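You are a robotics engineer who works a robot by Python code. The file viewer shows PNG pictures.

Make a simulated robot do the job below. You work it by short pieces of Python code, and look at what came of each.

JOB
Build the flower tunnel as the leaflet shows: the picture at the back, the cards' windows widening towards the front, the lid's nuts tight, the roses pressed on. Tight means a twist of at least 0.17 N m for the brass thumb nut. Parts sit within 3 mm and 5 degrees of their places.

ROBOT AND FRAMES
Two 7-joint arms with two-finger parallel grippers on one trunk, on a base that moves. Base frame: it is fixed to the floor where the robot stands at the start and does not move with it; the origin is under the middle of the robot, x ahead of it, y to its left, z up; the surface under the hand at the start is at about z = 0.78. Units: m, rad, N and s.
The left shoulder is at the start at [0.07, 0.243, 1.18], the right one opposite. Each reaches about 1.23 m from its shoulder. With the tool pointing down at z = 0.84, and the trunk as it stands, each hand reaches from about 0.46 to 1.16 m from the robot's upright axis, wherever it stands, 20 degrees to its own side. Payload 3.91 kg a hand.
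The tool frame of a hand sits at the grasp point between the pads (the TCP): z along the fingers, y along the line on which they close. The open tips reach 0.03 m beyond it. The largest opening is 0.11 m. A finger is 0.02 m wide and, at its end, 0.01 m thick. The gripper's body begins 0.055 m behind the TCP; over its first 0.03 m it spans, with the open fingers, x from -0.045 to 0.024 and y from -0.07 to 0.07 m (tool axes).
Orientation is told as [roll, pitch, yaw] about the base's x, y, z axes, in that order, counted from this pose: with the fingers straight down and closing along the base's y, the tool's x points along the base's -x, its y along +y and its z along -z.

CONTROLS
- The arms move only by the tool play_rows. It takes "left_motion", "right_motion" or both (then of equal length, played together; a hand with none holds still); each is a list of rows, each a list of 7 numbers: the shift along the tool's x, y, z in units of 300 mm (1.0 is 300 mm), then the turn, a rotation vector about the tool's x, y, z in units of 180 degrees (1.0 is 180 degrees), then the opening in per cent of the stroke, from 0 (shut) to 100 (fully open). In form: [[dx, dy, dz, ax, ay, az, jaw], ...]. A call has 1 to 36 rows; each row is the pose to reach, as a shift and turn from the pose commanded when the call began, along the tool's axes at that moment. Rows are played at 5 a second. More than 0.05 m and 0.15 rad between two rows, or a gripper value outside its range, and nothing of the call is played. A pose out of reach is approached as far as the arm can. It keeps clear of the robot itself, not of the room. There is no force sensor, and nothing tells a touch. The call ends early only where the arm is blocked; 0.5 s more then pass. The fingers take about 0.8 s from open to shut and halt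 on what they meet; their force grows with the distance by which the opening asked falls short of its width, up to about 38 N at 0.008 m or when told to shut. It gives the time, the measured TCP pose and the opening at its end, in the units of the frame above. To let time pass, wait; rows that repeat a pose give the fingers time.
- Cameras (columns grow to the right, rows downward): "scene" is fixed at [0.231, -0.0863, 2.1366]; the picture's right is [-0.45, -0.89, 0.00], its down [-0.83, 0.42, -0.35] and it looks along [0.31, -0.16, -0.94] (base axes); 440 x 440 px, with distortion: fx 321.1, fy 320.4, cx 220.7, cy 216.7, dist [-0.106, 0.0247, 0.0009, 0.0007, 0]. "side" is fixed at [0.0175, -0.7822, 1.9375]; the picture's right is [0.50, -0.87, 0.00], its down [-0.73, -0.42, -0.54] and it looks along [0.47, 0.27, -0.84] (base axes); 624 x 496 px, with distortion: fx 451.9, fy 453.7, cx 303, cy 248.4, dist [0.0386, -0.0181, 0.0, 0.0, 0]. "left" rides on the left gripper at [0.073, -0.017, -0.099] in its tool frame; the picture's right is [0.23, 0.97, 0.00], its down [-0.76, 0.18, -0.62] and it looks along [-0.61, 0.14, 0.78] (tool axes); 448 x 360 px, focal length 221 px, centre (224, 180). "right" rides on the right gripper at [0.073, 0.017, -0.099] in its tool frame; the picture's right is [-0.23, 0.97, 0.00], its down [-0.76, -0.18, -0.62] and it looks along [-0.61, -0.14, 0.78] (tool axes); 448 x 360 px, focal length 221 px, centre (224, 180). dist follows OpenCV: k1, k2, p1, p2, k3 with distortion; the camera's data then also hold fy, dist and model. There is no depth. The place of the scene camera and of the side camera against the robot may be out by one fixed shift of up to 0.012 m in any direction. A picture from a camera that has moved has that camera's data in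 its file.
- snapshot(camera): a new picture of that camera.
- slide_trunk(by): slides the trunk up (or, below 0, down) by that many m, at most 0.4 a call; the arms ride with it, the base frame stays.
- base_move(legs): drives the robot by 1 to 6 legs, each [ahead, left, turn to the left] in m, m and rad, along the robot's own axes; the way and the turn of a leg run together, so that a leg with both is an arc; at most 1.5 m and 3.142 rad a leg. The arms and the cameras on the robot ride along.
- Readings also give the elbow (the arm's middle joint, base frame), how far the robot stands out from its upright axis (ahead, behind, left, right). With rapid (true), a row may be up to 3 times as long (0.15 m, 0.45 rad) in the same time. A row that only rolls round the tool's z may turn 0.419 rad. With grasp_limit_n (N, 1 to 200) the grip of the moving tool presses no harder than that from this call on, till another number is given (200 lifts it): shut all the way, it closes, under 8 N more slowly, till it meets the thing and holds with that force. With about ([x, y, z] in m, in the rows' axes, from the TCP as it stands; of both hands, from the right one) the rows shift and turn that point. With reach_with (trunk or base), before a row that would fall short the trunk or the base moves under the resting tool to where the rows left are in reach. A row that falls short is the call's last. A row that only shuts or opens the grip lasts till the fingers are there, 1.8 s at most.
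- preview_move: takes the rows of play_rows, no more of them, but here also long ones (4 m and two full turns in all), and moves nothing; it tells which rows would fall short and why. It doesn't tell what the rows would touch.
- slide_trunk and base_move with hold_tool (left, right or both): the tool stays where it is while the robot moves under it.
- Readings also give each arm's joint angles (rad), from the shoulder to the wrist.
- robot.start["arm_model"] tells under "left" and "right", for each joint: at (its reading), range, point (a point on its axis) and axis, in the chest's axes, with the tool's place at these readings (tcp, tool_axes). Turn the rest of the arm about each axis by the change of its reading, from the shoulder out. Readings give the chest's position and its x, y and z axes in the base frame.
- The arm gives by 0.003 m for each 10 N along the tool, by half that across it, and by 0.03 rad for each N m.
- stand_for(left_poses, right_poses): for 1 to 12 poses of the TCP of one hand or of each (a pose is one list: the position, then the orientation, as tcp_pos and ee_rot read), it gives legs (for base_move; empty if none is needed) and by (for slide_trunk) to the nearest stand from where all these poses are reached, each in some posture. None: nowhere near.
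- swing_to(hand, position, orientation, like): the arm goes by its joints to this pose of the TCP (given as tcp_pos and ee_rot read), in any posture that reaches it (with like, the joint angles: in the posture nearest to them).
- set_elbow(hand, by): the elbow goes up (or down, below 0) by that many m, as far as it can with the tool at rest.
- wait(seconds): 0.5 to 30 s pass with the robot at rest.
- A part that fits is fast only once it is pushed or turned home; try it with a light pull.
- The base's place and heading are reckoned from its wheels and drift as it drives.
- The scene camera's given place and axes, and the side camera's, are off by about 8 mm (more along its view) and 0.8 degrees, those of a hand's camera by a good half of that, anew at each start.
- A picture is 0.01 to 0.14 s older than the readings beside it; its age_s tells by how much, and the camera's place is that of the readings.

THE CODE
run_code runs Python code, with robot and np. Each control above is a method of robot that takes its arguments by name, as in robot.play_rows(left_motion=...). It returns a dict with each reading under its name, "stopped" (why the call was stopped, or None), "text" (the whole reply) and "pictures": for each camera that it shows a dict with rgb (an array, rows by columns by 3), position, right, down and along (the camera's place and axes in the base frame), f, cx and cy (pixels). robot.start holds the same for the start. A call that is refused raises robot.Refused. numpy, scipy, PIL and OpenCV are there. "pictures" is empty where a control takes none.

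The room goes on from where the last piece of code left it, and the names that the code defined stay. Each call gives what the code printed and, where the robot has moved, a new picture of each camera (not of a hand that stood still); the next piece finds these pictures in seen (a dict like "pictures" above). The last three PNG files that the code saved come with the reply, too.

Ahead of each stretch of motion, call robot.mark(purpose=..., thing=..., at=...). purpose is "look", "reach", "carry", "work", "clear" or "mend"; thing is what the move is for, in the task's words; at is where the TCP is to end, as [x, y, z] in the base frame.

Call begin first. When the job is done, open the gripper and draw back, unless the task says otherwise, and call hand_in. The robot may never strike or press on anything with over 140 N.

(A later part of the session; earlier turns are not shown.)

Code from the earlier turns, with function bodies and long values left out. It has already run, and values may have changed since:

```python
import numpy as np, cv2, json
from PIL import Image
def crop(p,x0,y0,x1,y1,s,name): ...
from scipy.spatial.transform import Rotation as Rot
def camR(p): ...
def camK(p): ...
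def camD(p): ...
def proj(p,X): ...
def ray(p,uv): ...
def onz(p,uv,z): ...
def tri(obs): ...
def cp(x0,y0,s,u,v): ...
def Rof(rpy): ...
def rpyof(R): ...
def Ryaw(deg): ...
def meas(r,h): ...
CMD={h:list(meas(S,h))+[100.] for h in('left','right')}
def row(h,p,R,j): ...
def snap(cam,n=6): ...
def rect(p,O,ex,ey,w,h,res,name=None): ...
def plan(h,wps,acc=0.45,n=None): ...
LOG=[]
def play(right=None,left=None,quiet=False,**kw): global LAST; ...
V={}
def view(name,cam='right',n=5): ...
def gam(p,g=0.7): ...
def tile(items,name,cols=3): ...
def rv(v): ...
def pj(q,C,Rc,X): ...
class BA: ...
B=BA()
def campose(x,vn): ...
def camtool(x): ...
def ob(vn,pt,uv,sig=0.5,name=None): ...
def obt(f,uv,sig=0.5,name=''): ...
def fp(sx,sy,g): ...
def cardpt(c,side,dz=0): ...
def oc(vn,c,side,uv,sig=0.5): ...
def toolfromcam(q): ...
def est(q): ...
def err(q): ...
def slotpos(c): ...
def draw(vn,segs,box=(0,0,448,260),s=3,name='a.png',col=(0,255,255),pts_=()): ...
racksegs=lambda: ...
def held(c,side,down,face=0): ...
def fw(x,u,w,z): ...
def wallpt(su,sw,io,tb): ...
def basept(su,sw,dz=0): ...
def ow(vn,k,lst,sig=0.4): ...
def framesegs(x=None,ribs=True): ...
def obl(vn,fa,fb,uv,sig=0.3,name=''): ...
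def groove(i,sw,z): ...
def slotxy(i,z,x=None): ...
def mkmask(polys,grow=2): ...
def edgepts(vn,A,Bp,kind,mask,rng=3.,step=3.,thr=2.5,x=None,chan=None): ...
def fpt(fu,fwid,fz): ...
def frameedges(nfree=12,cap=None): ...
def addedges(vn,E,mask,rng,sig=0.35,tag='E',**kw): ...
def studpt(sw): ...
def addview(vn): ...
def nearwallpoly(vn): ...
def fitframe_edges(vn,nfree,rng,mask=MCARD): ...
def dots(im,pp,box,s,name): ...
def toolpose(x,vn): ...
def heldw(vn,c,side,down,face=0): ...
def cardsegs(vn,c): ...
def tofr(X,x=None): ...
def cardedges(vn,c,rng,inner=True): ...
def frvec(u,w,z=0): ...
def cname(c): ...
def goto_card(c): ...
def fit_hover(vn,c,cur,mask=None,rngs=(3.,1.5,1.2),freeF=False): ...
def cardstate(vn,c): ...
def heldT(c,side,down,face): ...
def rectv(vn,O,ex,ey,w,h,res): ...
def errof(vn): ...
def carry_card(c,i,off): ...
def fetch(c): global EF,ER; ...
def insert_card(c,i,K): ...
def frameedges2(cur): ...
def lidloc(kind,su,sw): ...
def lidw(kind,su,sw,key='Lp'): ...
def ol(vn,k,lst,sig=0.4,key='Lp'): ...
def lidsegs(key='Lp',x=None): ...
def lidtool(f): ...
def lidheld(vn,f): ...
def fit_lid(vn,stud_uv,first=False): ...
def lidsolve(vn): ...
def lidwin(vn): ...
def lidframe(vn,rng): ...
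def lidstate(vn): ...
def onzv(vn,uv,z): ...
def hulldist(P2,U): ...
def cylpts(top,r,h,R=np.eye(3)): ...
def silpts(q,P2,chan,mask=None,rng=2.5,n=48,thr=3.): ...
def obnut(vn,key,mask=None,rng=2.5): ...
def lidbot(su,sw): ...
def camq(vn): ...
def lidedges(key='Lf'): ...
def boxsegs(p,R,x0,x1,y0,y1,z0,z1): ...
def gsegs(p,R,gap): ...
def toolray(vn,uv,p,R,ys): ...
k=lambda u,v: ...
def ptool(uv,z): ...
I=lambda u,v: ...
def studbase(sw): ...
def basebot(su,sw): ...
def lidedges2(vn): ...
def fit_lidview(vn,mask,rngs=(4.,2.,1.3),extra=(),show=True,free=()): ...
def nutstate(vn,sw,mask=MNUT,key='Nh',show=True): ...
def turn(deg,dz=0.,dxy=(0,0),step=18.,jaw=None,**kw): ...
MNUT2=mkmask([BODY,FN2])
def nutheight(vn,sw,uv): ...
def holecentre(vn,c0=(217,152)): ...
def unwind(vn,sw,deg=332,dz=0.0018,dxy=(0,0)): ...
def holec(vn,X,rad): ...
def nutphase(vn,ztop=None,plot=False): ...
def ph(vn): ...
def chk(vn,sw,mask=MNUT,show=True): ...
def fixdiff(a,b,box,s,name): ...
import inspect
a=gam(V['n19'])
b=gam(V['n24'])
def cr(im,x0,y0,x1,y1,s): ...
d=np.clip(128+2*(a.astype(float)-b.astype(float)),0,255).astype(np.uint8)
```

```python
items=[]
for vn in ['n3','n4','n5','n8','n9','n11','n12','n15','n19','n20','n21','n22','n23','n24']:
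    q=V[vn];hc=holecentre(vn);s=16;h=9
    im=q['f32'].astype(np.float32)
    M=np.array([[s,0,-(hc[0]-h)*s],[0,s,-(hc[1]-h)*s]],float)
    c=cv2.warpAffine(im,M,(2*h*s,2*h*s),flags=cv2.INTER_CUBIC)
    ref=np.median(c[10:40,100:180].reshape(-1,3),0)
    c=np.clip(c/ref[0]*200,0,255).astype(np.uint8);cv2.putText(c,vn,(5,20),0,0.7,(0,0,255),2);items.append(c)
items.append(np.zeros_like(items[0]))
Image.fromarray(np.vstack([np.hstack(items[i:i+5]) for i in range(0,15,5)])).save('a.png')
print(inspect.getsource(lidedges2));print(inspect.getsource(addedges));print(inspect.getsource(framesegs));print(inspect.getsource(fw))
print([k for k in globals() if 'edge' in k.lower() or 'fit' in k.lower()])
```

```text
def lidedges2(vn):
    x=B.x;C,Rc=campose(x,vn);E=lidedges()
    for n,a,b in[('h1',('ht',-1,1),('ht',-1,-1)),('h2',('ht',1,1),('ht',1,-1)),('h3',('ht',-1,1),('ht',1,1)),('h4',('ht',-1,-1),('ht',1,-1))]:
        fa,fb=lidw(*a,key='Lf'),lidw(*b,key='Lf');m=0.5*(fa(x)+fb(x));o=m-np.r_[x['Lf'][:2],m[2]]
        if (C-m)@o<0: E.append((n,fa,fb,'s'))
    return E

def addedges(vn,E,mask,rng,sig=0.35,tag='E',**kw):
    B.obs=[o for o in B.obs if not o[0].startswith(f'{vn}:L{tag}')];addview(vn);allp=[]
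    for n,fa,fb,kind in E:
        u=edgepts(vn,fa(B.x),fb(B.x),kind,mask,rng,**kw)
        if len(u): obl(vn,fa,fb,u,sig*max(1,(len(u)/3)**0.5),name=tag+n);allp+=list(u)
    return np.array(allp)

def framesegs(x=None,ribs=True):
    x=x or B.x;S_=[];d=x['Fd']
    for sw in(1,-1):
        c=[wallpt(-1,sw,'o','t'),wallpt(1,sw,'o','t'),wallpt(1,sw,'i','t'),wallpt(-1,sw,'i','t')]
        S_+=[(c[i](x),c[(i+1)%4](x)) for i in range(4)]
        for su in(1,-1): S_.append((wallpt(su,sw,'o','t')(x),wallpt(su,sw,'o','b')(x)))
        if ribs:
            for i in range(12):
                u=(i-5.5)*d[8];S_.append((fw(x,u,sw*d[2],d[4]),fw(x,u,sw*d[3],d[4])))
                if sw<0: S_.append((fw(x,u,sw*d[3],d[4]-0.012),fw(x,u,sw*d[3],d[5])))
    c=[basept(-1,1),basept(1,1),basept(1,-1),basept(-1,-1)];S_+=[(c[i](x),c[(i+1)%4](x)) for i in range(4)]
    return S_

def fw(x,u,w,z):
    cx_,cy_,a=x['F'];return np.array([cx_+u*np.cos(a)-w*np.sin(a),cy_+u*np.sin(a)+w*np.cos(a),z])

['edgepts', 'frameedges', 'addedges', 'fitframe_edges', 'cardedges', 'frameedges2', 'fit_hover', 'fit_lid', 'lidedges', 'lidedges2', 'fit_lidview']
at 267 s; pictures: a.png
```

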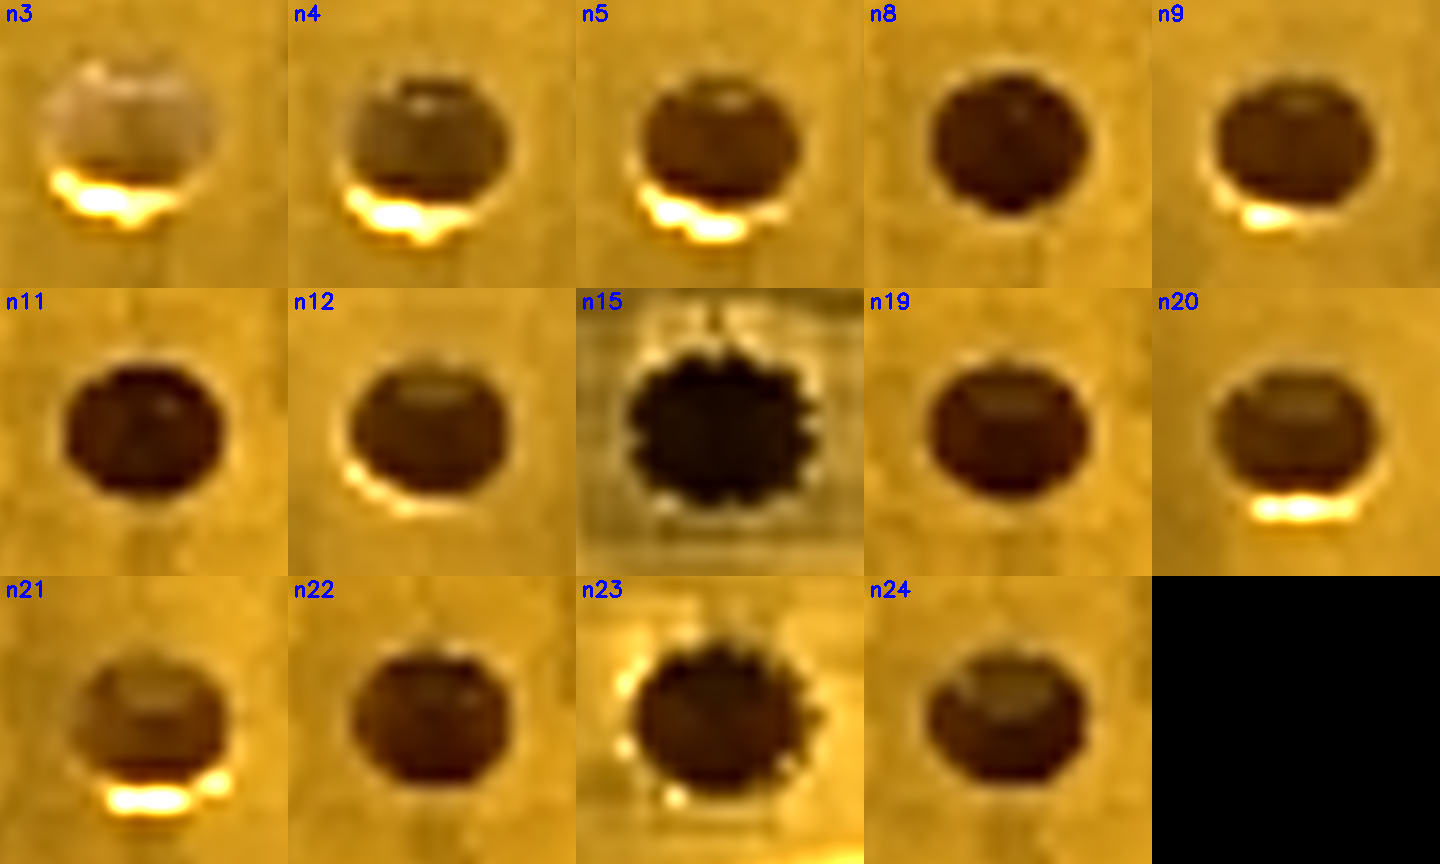

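```python
def bore(vns,name='b.png'):
    items=[]
    for vn in vns:
        q=V[vn];hc=holecentre(vn);s=14;h=9
        M=np.array([[s,0,-(hc[0]-h)*s],[0,s,-(hc[1]-h)*s]],float)
        c=cv2.warpAffine(q['f32'].astype(np.float32),M,(2*h*s,2*h*s),flags=cv2.INTER_CUBIC)
        ref=np.median(c[10:40,90:160].reshape(-1,3),0)
        c=np.clip(c/ref[0]*230,0,255).astype(np.uint8);cv2.putText(c,vn,(5,20),0,0.7,(0,0,255),2);cv2.line(c,(0,h*s),(20,h*s),(0,0,255),1);items.append(c)
    Image.fromarray(np.hstack(items)).save(name)
unwind('n25',1,deg=315,dz=0.001)
```

```text
right rows 15 t 271.8 pos [ 0.7616 -0.8657  0.9461] err mm [-3.5  1.4  2.7] roterr deg [ 0.06 -0.2   0.24] gap 0.0329 q [1.354, 1.255, -1.328, 1.093, -1.644, 1.566, -2.616] elbow [0.2706, -0.7463, 1.1454] chest [0.0066, -0.0008, 1.1768]
n25 pts 98 rms 0.17 n [-0.3995 -0.0019 -0.3489  0.8403  0.6418 -0.41  ] sd [1.4487 1.7555 1.4974 0.3204 0.2183 0.3347]
stud in tool [-0.1996 -0.2448 26.0076] tips above lid 4.930417111502439 nut top (np.float64(12.684520852260018), array([0.166 , 0.1098])) [-1.4878  2.4628  2.6532]
at 272 s; pictures: scene, right, side, a.png
```

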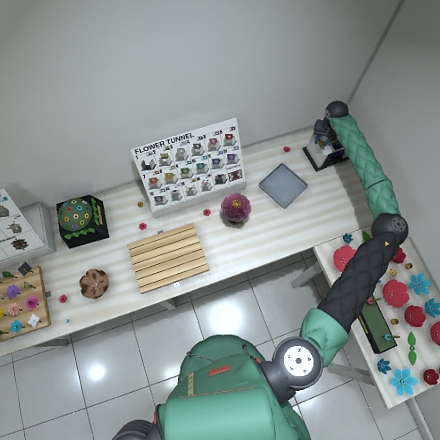

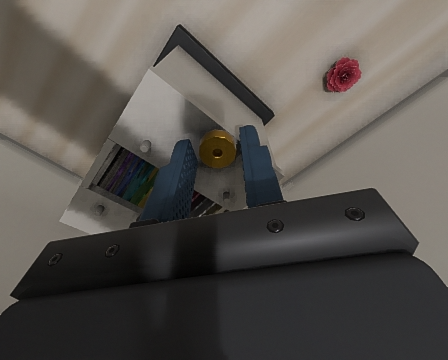

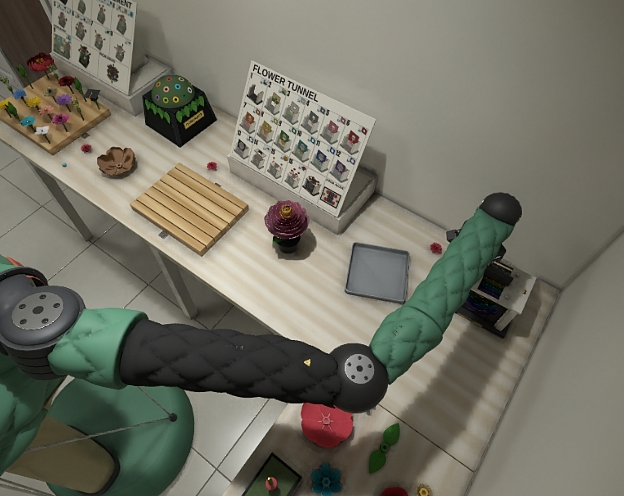

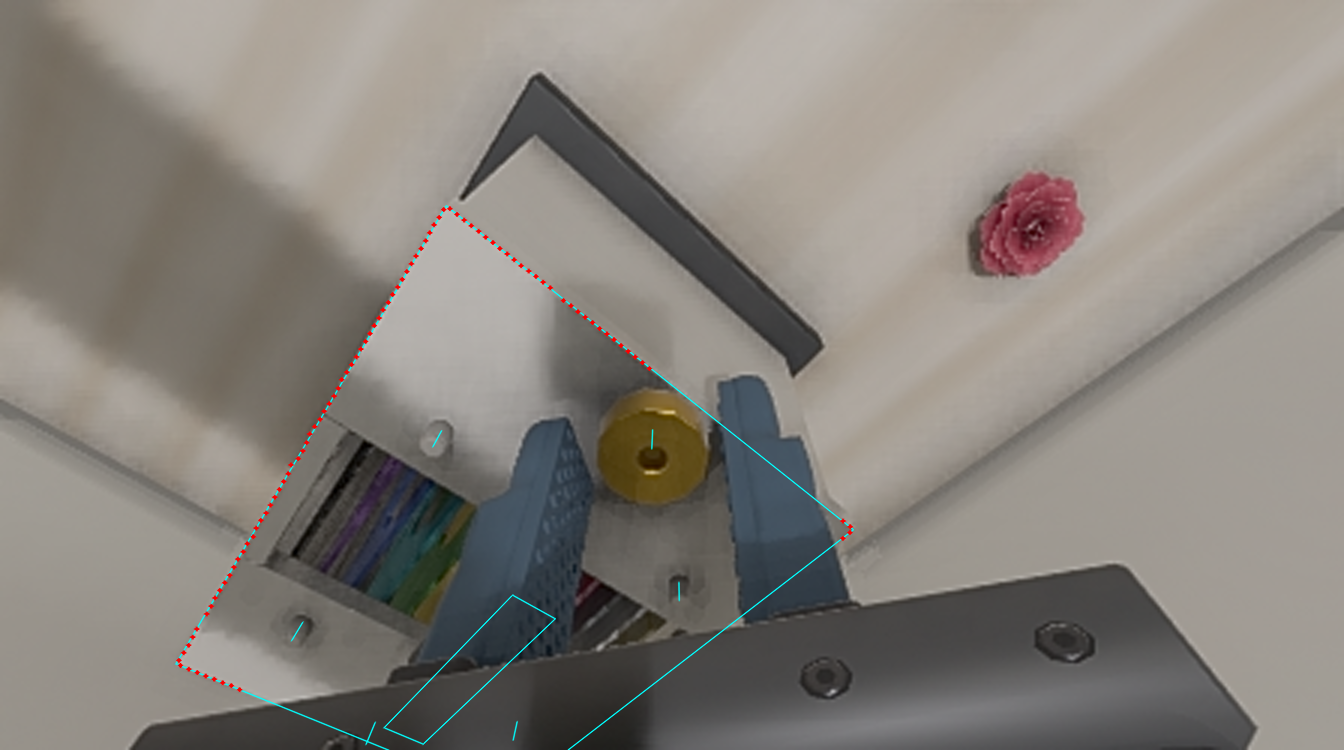

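```python
p0,R0_,_=CMD['right']
play(right=[(p0+[0.0002,0,-0.0008],R0_,0.)],grasp_limit_n=6)
view('n26',n=8);ph('n26')
turn(315,dz=-0.0008,step=22.5)
chk('n27',1);bore(['n19','n24','n27'])
```

```text
right rows 1 t 272.9 pos [ 0.7622 -0.8658  0.9457] err mm [-3.1  1.3  3.1] roterr deg [0.28 0.07 0.29] gap 0.0228 q [1.354, 1.251, -1.328, 1.087, -1.644, 1.567, -2.62] elbow [0.2708, -0.7419, 1.1435] chest [0.0066, -0.0007, 1.1768]
n26 phase [(28.8, 0.092), (7.3, 0.07)]
right rows 15 t 276.5 pos [ 0.7632 -0.8642  0.9445] err mm [-2.1  2.9  2.7] roterr deg [ 0.19 -0.21  0.1 ] gap 0.0246 q [1.283, 1.246, -1.23, 1.093, -1.679, 1.58, 2.883] elbow [0.2672, -0.7468, 1.1337] chest [0.0056, -0.0006, 1.1791]
n27 pts 177 rms 0.36 n [-1.5525 -2.0421  2.3317  0.3032 -1.1776 -0.5448] sd [1.5186 1.6915 1.3631 0.2432 0.2308 0.2411]
  nut top 14.58 hole [216.78 154.26] tips 2.05 err [-0.6  1.8  1.4] yaw lag [ 0.02 -0.33  0.24]
n27 phase [(5.7, 0.051), (2.6, 0.098)]
at 277 s; pictures: scene, right, side, a.png, b.png
```

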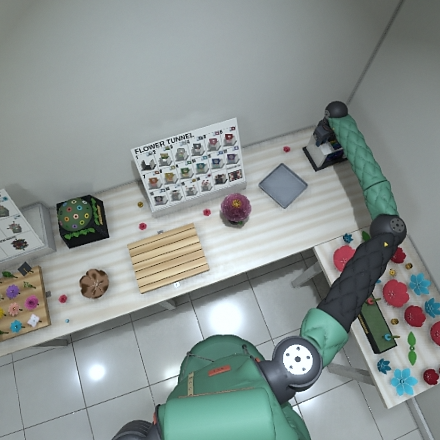

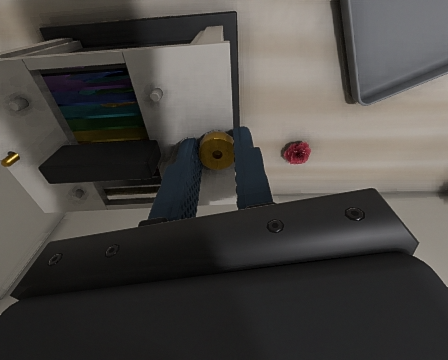

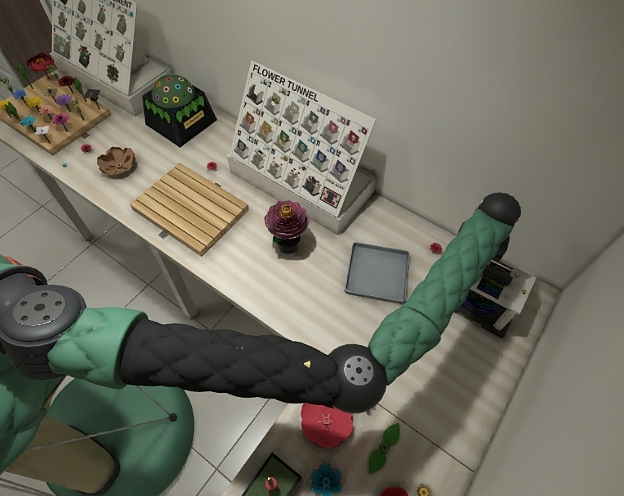

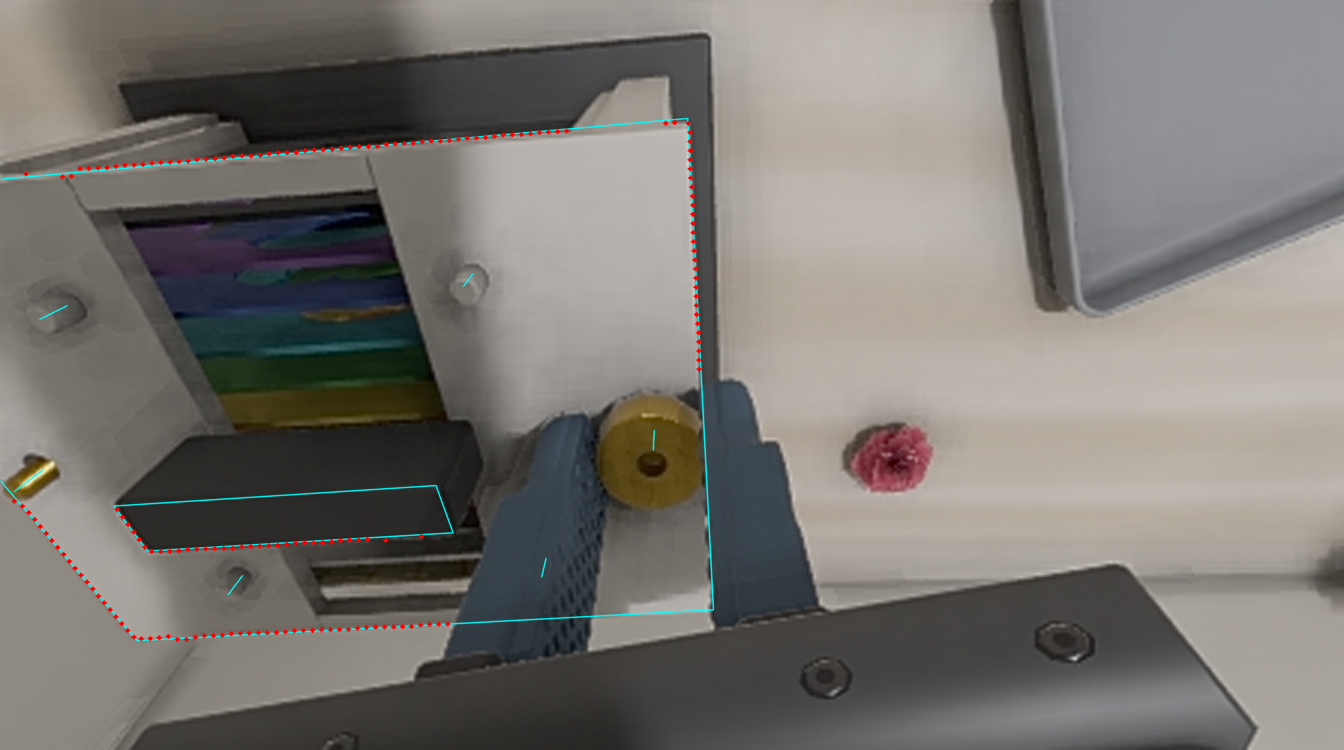

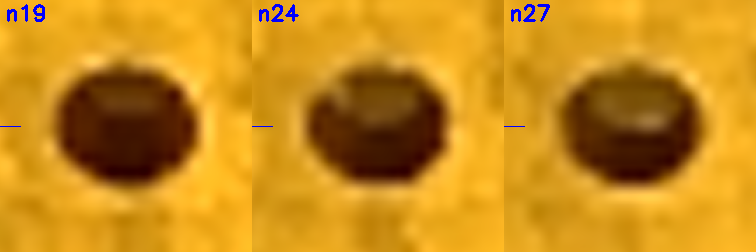

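```python
unwind('n28',1,deg=109,dz=0.002);ph('n28')
```

```text
right rows 6 t 279.3 pos [ 0.7633 -0.8659  0.9453] err mm [-2.   1.2  1.5] roterr deg [ 0.08  0.1  -0.04] gap 0.0338 q [1.297, 1.246, -1.248, 1.089, -1.672, 1.583, 0.979] elbow [0.2754, -0.7449, 1.1417] chest [0.0066, 0.0009, 1.1812]
n28 pts 134 rms 0.61 n [ 4.1004  3.0136  6.4613  1.2879 -0.3112 -0.0104] sd [1.6835 1.5066 1.6124 0.2259 0.2263 0.2024]
stud in tool [-0.6575 -1.225  25.6268] tips above lid 4.544814769943173 nut top (np.float64(12.905311825670562), array([0.5462, 0.0602])) [-2.3201  0.9598  1.8676]
n28 phase [(23.8, 0.112), (21.8, 0.129)]
at 279 s; pictures: scene, right, side, a.png
```

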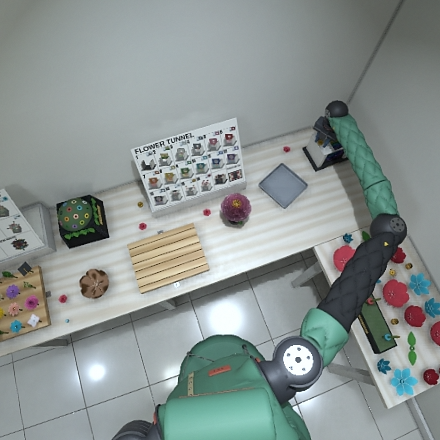

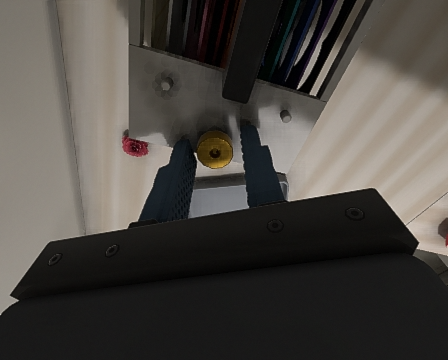

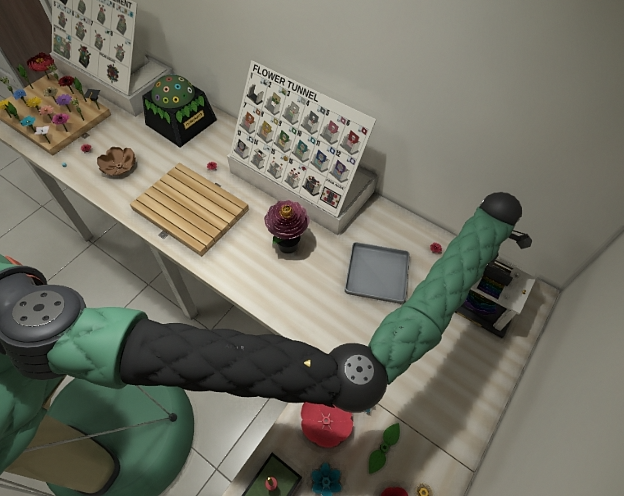

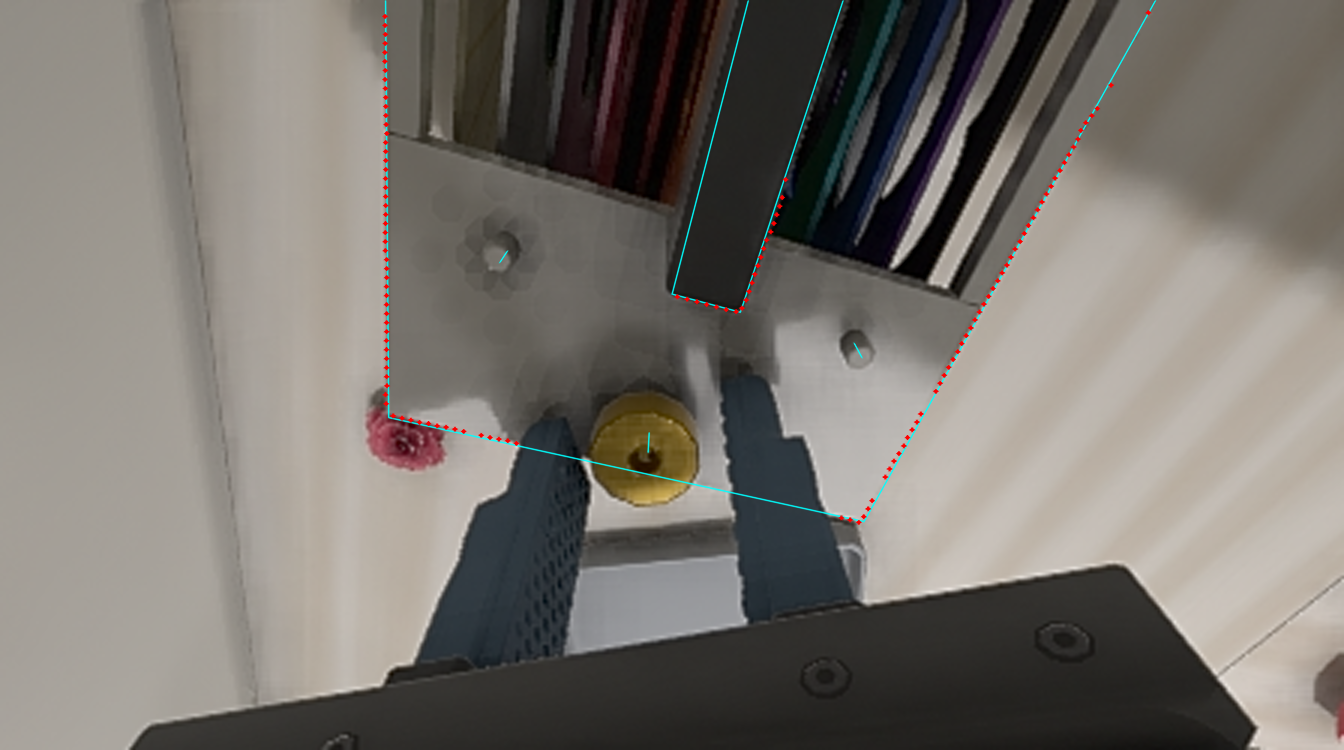

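```python
p0,R0_,_=CMD['right']
play(right=[(p0+[0.0009,0.001,0],R0_,0.)],grasp_limit_n=16)
chk('n29',1,show=False)
turn(25,dz=-0.0022,step=8)
chk('n30',1)
```

```text
right rows 1 t 280.3 pos [ 0.7636 -0.8639  0.947 ] err mm [-2.6  2.2  3.2] roterr deg [ 0.09 -0.21  0.02] gap 0.0228 q [1.297, 1.248, -1.248, 1.093, -1.674, 1.578, 0.983] elbow [0.2754, -0.7449, 1.1417] chest [0.0064, 0.001, 1.1812]
n29 pts 158 rms 0.5 n [ 2.4805  5.2144  7.0855  1.2103 -1.4211 -1.3429] sd [1.6662 1.48   1.5377 0.2128 0.2244 0.2072]
  nut top 12.86 hole [217.16 152.52] tips 4.97 err [-2.   0.8  2.3] yaw lag [0.24 0.1  0.42]
n29 phase [(24.6, 0.159), (21.2, 0.146)]
right rows 5 t 281.8 pos [ 0.7634 -0.8664  0.945 ] err mm [-2.8 -0.3  3.4] roterr deg [0.06 0.23 0.38] gap 0.0241 q [1.309, 1.244, -1.269, 1.084, -1.669, 1.576, 1.408] elbow [0.2744, -0.7427, 1.1427] chest [0.005, 0.0005, 1.1827]
n30 pts 163 rms 0.43 n [ 0.6664 -5.7896 -0.5922 -0.6299 -1.4148 -0.2607] sd [1.6479 1.4693 1.5334 0.2096 0.221  0.1984]
  nut top 6.54 hole [219.37 149.16] tips 3.97 err [-2.8  0.2  3.5] yaw lag [ 0.06 -0.24  0.43]
code79:11: RuntimeWarning: invalid value encountered in scalar divide
  i=np.argmax(d);lo,hi=max(i-14,0),i+15;w=np.clip(d[lo:hi]-0.3*d[i],0,None);rad.append((w*rs[lo:hi]).sum()/w.sum())
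n30 phase [(24.0, 0.048), (nan, nan)]
at 282 s; pictures: scene, right, side, a.png
```

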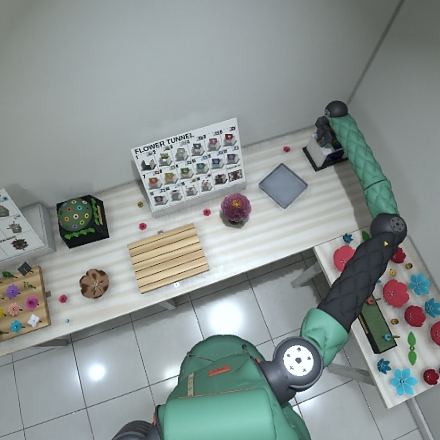

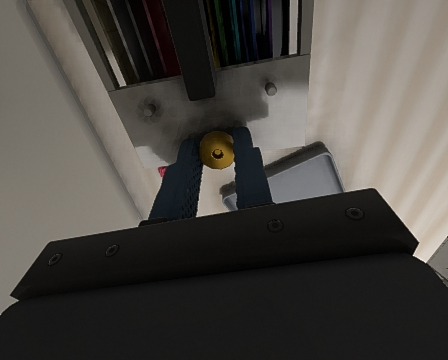

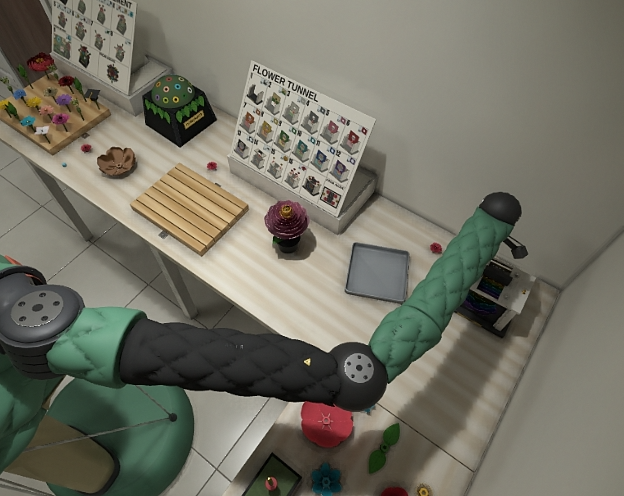

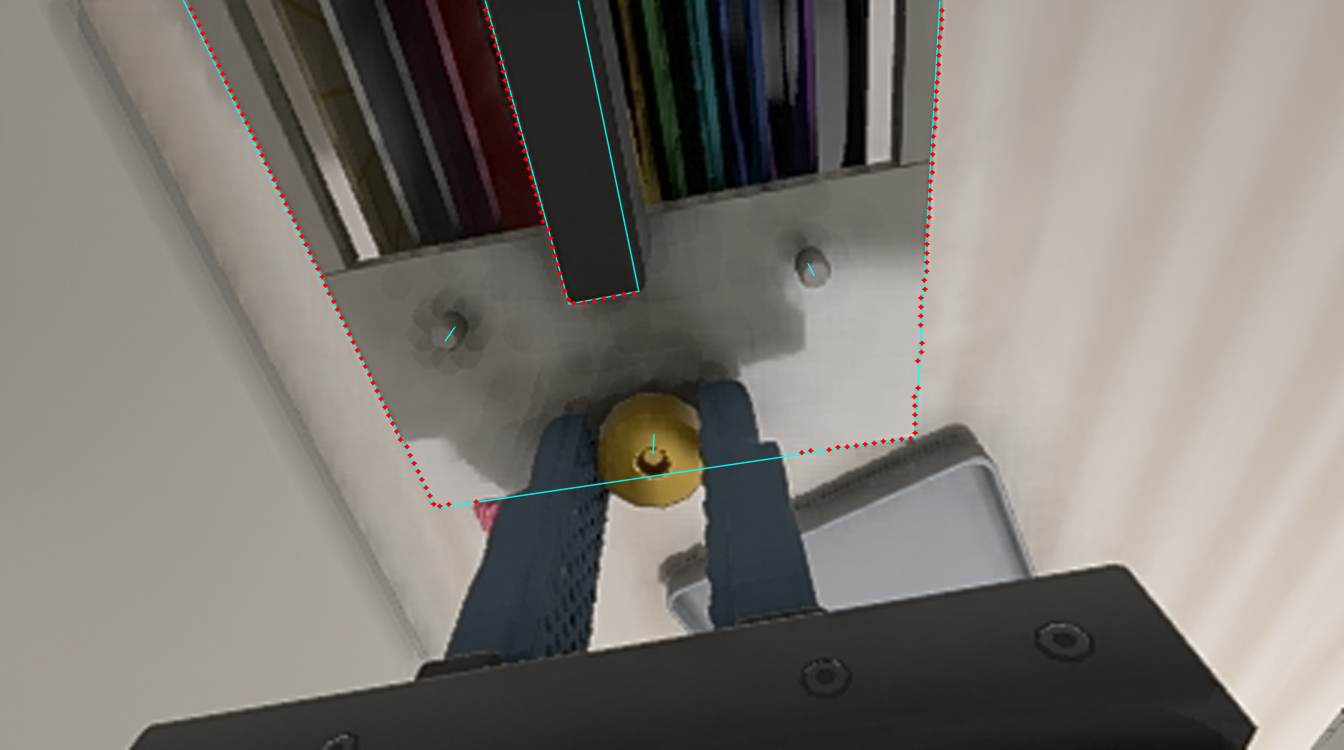

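```python
_hc=holecentre
def nutcentre(vn):
    # centre of the bore guessed from the nut's outline (robust against glare)
    q=V[vn];g=q['f32']@np.array([0.5,0.5,-1.]);sub=g[125:178,190:245];m=sub>0.45*np.percentile(sub,90)
    from scipy.ndimage import binary_fill_holes,label
    m=binary_fill_holes(m);l,n=label(m);m=l==l[28,27];yy,xx=np.nonzero(m);return np.array([xx.mean()+190,yy.mean()+125])
for vn in ['n24','n26','n27','n28','n29','n30']: print(vn,nutcentre(vn).round(2),_hc(vn).round(2))
off=np.mean([_hc(v)-nutcentre(v) for v in ['n19','n24','n27','n22']],0);print(off)
def holecentre(vn,c0=None): return nutcentre(vn)+off
for vn in ['n24','n26','n27','n28','n29','n30']: ph(vn)
tile([(V[v],217,150,24,9) for v in ['n28','n29','n30']],'a.png')
for l in LOG[-14:]: print(np.degrees(rpyof(l[2]))[2].round(1),np.degrees(Rot.from_matrix(l[4]@l[2].T).as_rotvec()).round(2),l[5],l[6])
```

```text
n24 [216.32 150.41] [216.69 154.47]
n26 [216.4  148.64] [216.21 152.27]
n27 [216.77 150.53] [216.78 154.26]
n28 [214.96 150.36] [214.53 153.5 ]
n29 [216.77 149.62] [217.16 152.52]
n30 [217.45 151.59] [219.37 149.16]
[0.3775 3.9913]
n24 phase [(22.4, 0.29), (21.2, 0.114)]
n26 phase [(29.2, 0.066), (5.3, 0.083)]
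n27 phase [(7.3, 0.065), (1.2, 0.109)]
n28 phase [(25.6, 0.11), (20.4, 0.151)]
n29 phase [(24.2, 0.126), (21.6, 0.183)]
n30 phase [(5.4, 0.059), (28.2, 0.183)]
5.0 [-0.06  0.05  0.04] 0.0333 [1.307, 1.25, -1.258, 1.096, -1.674, 1.583, 2.883]
-40.0 [-0.11 -0.13  0.41] 0.0333 [1.344, 1.251, -1.314, 1.093, -1.653, 1.567, -2.618]
-40.0 [ 0.01 -0.08  0.01] 0.0226 [1.342, 1.253, -1.314, 1.094, -1.653, 1.566, -2.611]
-140.0 [ 0.2  -0.06 -0.09] 0.0226 [1.326, 1.25, -1.288, 1.089, -1.658, 1.573, -0.869]
110.0 [-0.05 -0.2  -0.11] 0.0226 [1.293, 1.25, -1.246, 1.094, -1.676, 1.576, 1.052]
5.0 [ 0.02 -0.17  0.16] 0.0226 [1.306, 1.25, -1.262, 1.093, -1.669, 1.574, 2.883]
5.0 [ 0.12 -0.1  -0.19] 0.0329 [1.306, 1.25, -1.262, 1.091, -1.669, 1.576, 2.883]
-40.0 [ 0.06 -0.2   0.24] 0.0329 [1.354, 1.255, -1.328, 1.093, -1.644, 1.566, -2.616]
-40.0 [0.28 0.07 0.29] 0.0228 [1.354, 1.251, -1.328, 1.087, -1.644, 1.567, -2.62]
5.0 [ 0.19 -0.21  0.1 ] 0.0246 [1.283, 1.246, -1.23, 1.093, -1.679, 1.58, 2.883]
5.0 [ 0.24 -0.15 -0.07] 0.0338 [1.285, 1.244, -1.23, 1.087, -1.679, 1.581, 2.883]
114.0 [ 0.08  0.1  -0.04] 0.0338 [1.297, 1.246, -1.248, 1.089, -1.672, 1.583, 0.979]
114.0 [ 0.09 -0.21  0.02] 0.0228 [1.297, 1.248, -1.248, 1.093, -1.674, 1.578, 0.983]
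89.0 [0.06 0.23 0.38] 0.0241 [1.309, 1.244, -1.269, 1.084, -1.669, 1.576, 1.408]
at 282 s; pictures: a.png
```

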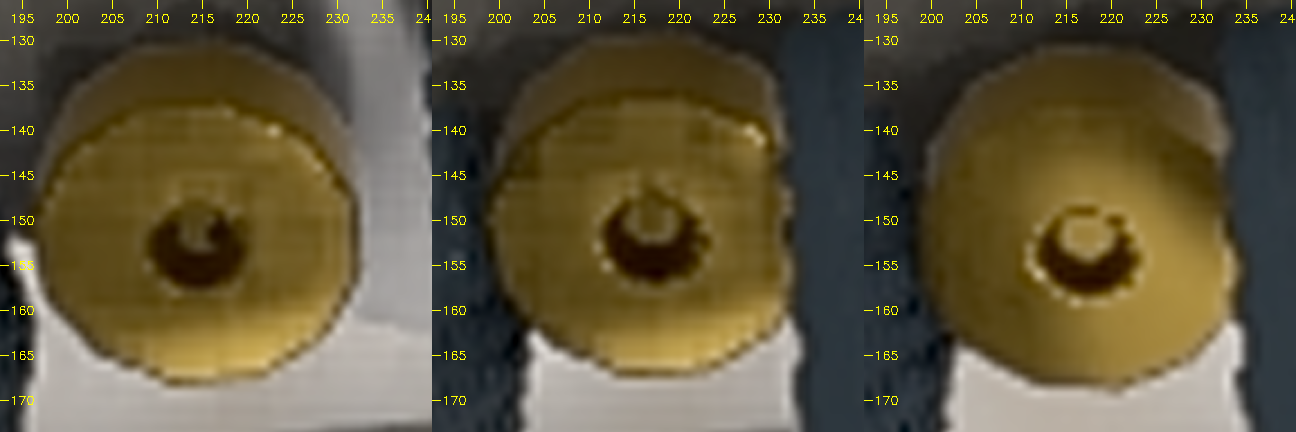

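```python
p0,R0_,_=CMD['right']
play(right=[(p0,R0_,0.)],grasp_limit_n=26)
view('n31',n=10)
turn(6,dz=-0.0008,step=3)
view('n32',n=10)
p0,R0_,_=CMD['right']
play(right=[(p0,R0_,32.)])
view('n33',n=10)
for vn in['n31','n32','n33']:
    p,R=fit_lidview(vn,MNUT2);print(vn,'err',(errof(vn)*1e3).round(1),'rot vs lid',np.degrees(Rot.from_matrix(R@V[vn]['cmd'][1].T).as_rotvec()).round(2));ph(vn)
d=np.clip(128+2*(gam(V['n32']).astype(float)-gam(V['n33']).astype(float)),0,255).astype(np.uint8)
Image.fromarray(cr(d,0,0,448,250,3)).save('b.png')
```

```text
right rows 1 t 282.3 pos [ 0.7632 -0.8661  0.9449] err mm [-3.   0.   3.3] roterr deg [-0.23 -0.17 -0.13] gap 0.024 q [1.307, 1.248, -1.269, 1.093, -1.672, 1.569, 1.422] elbow [0.2721, -0.7438, 1.1413] chest [0.0048, 0.0003, 1.1828]
right rows 2 t 283.1 pos [ 0.7633 -0.8661  0.9447] err mm [-2.9  0.   3.9] roterr deg [-0.15  0.19  0.19] gap 0.024 q [1.306, 1.244, -1.265, 1.086, -1.672, 1.574, 1.518] elbow [0.2717, -0.7418, 1.1387] chest [0.0046, 0.0005, 1.1827]
right rows 1 t 284.2 pos [ 0.7649 -0.8646  0.9435] err mm [-1.3  1.5  2.7] roterr deg [-0.21  0.14  0.02] gap 0.0349 q [1.304, 1.243, -1.267, 1.086, -1.672, 1.574, 1.522] elbow [0.2717, -0.7418, 1.1387] chest [0.0074, 0.0004, 1.183]
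n31 pts 157 rms 0.48 n [ 0.7571 -5.3836  0.1455 -1.1044 -1.9245  0.102 ] sd [1.6567 1.4762 1.5404 0.2112 0.2223 0.1976]
n31 err [-2.8  0.4  3.4] rot vs lid [-0.28 -0.48 -0.13]
n31 phase [(5.3, 0.081), (28.4, 0.198)]
n32 pts 159 rms 0.44 n [-0.4766 -4.9197  0.1908 -0.6085 -1.4896 -0.3876] sd [1.6758 1.5046 1.5565 0.214  0.2232 0.2029]
n32 err [-2.6  0.3  4.1] rot vs lid [-0.13 -0.17  0.11]
n32 phase [(26.7, 0.071), (24.4, 0.222)]
n33 pts 157 rms 0.44 n [ 0.4738 -4.9581 -0.2637 -0.6045 -0.7982 -0.4708] sd [1.672  1.4924 1.557  0.2092 0.2188 0.1967]
n33 err [-1.4  0.6  2. ] rot vs lid [-0.14 -0.1   0.03]
n33 phase [(26.2, 0.054), (16.9, 0.313)]
at 284 s; pictures: scene, right, side, a.png, b.png
```

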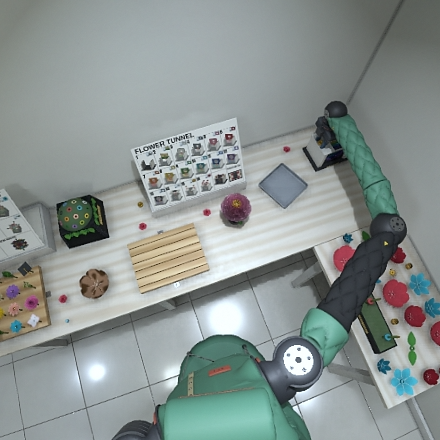

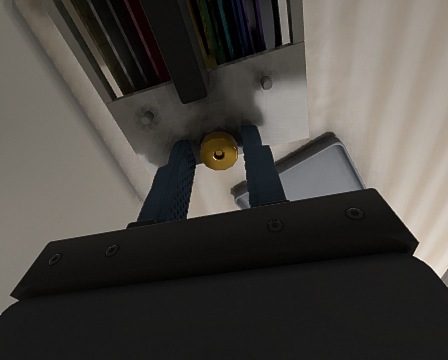

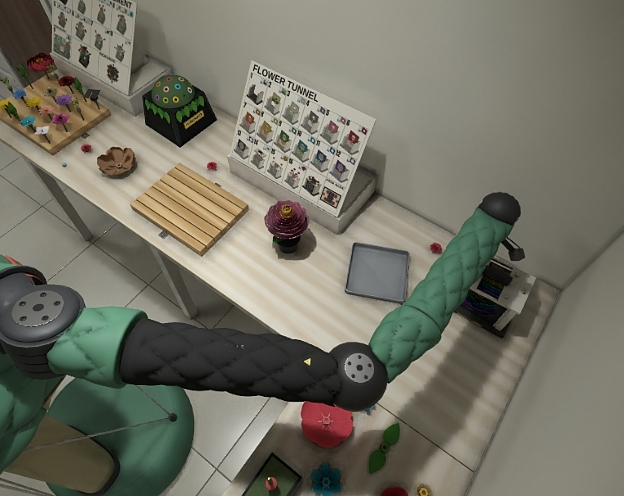

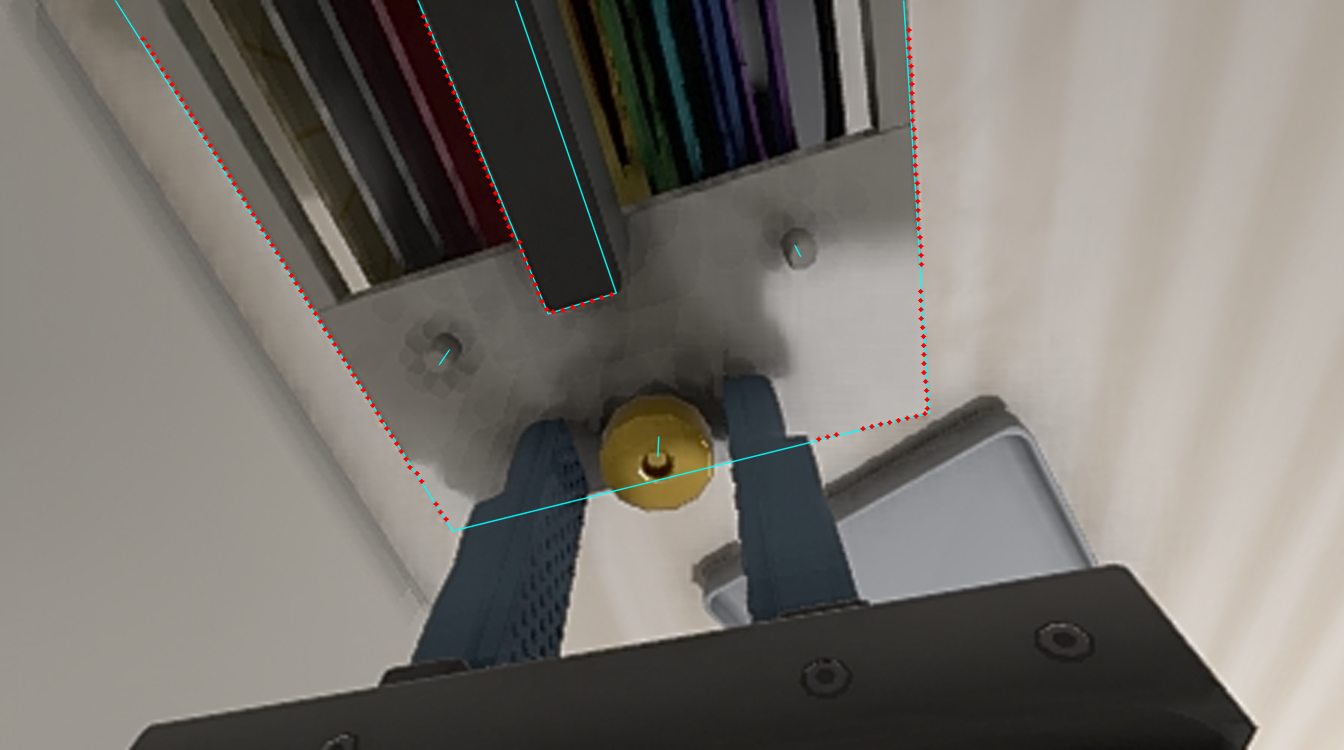

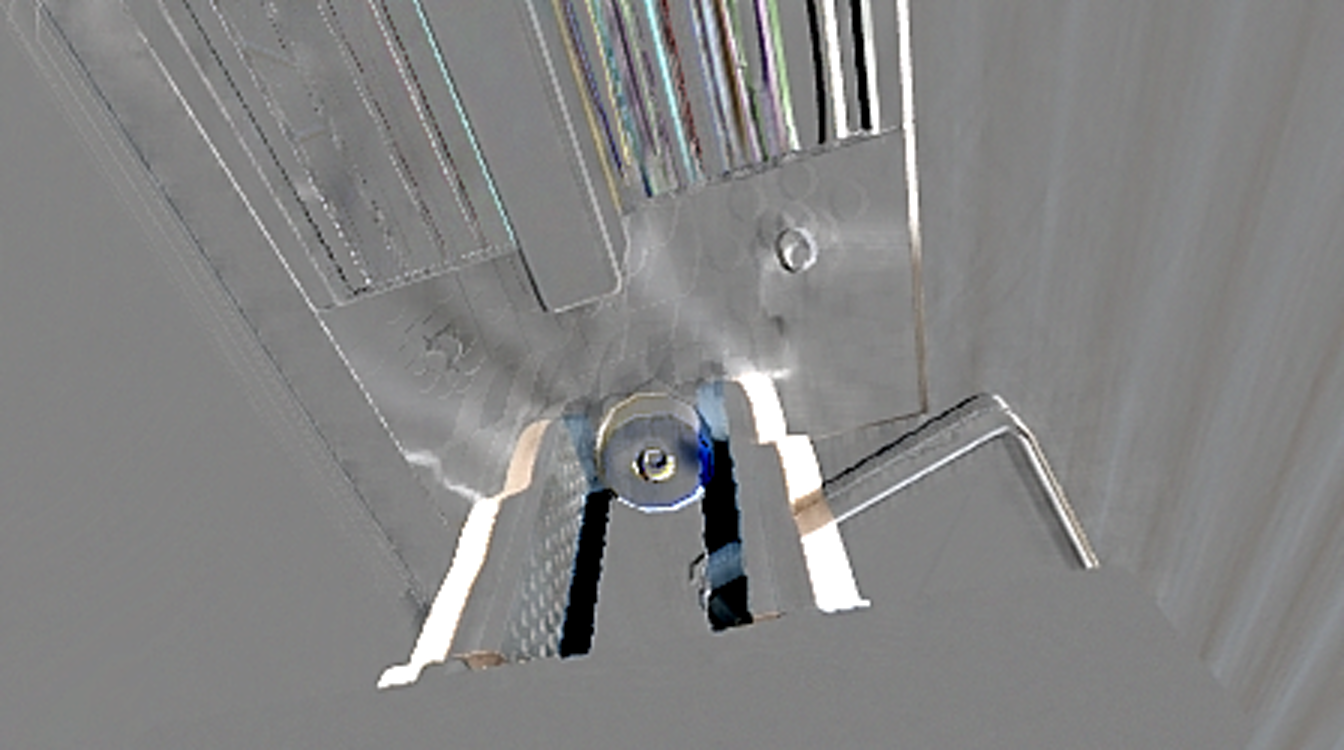

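```python
from scipy.optimize import least_squares
def relpose(va,vb,planes,sig=0.8):
    """photometric pose of view vb against va, with points on known horizontal planes; returns tool shift and turn"""
    from scipy.ndimage import gaussian_filter,map_coordinates
    Ca,Ra=campose(B.x,va);qa=dict(V[va]);qa['position']=Ca;qa['right'],qa['down'],qa['along']=Ra
    def prep(q):
        g=np.log(q['f32'].mean(2)+8);return gaussian_filter(g,sig)-gaussian_filter(g,5)
    ga,gb=prep(V[va]),prep(V[vb]);P=[];I=[]
    for poly,z in planes:
        m=np.zeros(ga.shape,np.uint8);cv2.fillPoly(m,[np.array(poly,np.int32)],1);yy,xx=np.nonzero(m)
        d=np.c_[(xx-224)/221.3,(yy-180)/221.3,np.ones(len(xx))]@Ra;P.append(Ca+d*((z-Ca[2])/d[:,2])[:,None]);I.append(ga[yy,xx])
    P=np.vstack(P);I=np.concatenate(I);p0=toolpose(B.x,va)[0]
    def f(x):
        D=rv(x[3:]*1e-2);C=p0+D@(Ca-p0)+x[:3]*1e-3;Y=(P-C)@(Ra@D.T).T
        return map_coordinates(gb,[221.3*Y[:,1]/Y[:,2]+180,221.3*Y[:,0]/Y[:,2]+224],order=1,mode='nearest')-I
    s=least_squares(f,np.zeros(6),loss='soft_l1',f_scale=0.01,diff_step=None,x_scale=1.,jac='3-point')
    return s.x[:3].round(2),np.degrees(s.x[3:]*1e-2).round(2),np.std(s.fun).round(4)
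Image.fromarray(cr(gam(V['n30']),0,0,448,250,3)).save('a.png')
pl=[([(100,85),(135,160),(160,160),(150,90)],0.9111),([(270,55),(318,50),(312,150),(270,150)],0.9111),([(275,160),(325,138),(350,185),(275,195)],0.797),([(330,5),(440,5),(440,200),(385,185),(335,130)],0.779),([(20,10),(50,10),(125,165),(110,180)],0.779),([(186,85),(218,80),(218,104),(186,106)],0.9386)]
for a,b in[('n30','n31')]: print(a,b,relpose(a,b,pl))
pl2=[([(100,100),(140,175),(160,170),(150,100)],0.9111),([(270,45),(312,38),(315,145),(275,145)],0.9111),([(290,150),(335,130),(360,185),(290,195)],0.797),([(325,5),(440,5),(440,200),(385,185),(340,120)],0.779),([(10,10),(35,10),(125,175),(110,190)],0.779),([(176,88),(210,80),(212,104),(180,108)],0.9386)]
for a,b in[('n32','n33')]: print(a,b,relpose(a,b,pl2))
d=np.clip(128+2*(gam(V['n30']).astype(float)-gam(V['n31']).astype(float)),0,255).astype(np.uint8)
Image.fromarray(cr(d,0,0,448,250,3)).save('b.png')
```

```text
n30 n31 (array([-0.11,  0.22, -0.21]), array([-0.28, -0.33, -0.51]), np.float32(0.0159))
n32 n33 (array([ 1.19,  0.26, -1.98]), array([-0.05,  0.09, -0.16]), np.float32(0.0255))
at 284 s; pictures: a.png, b.png
```

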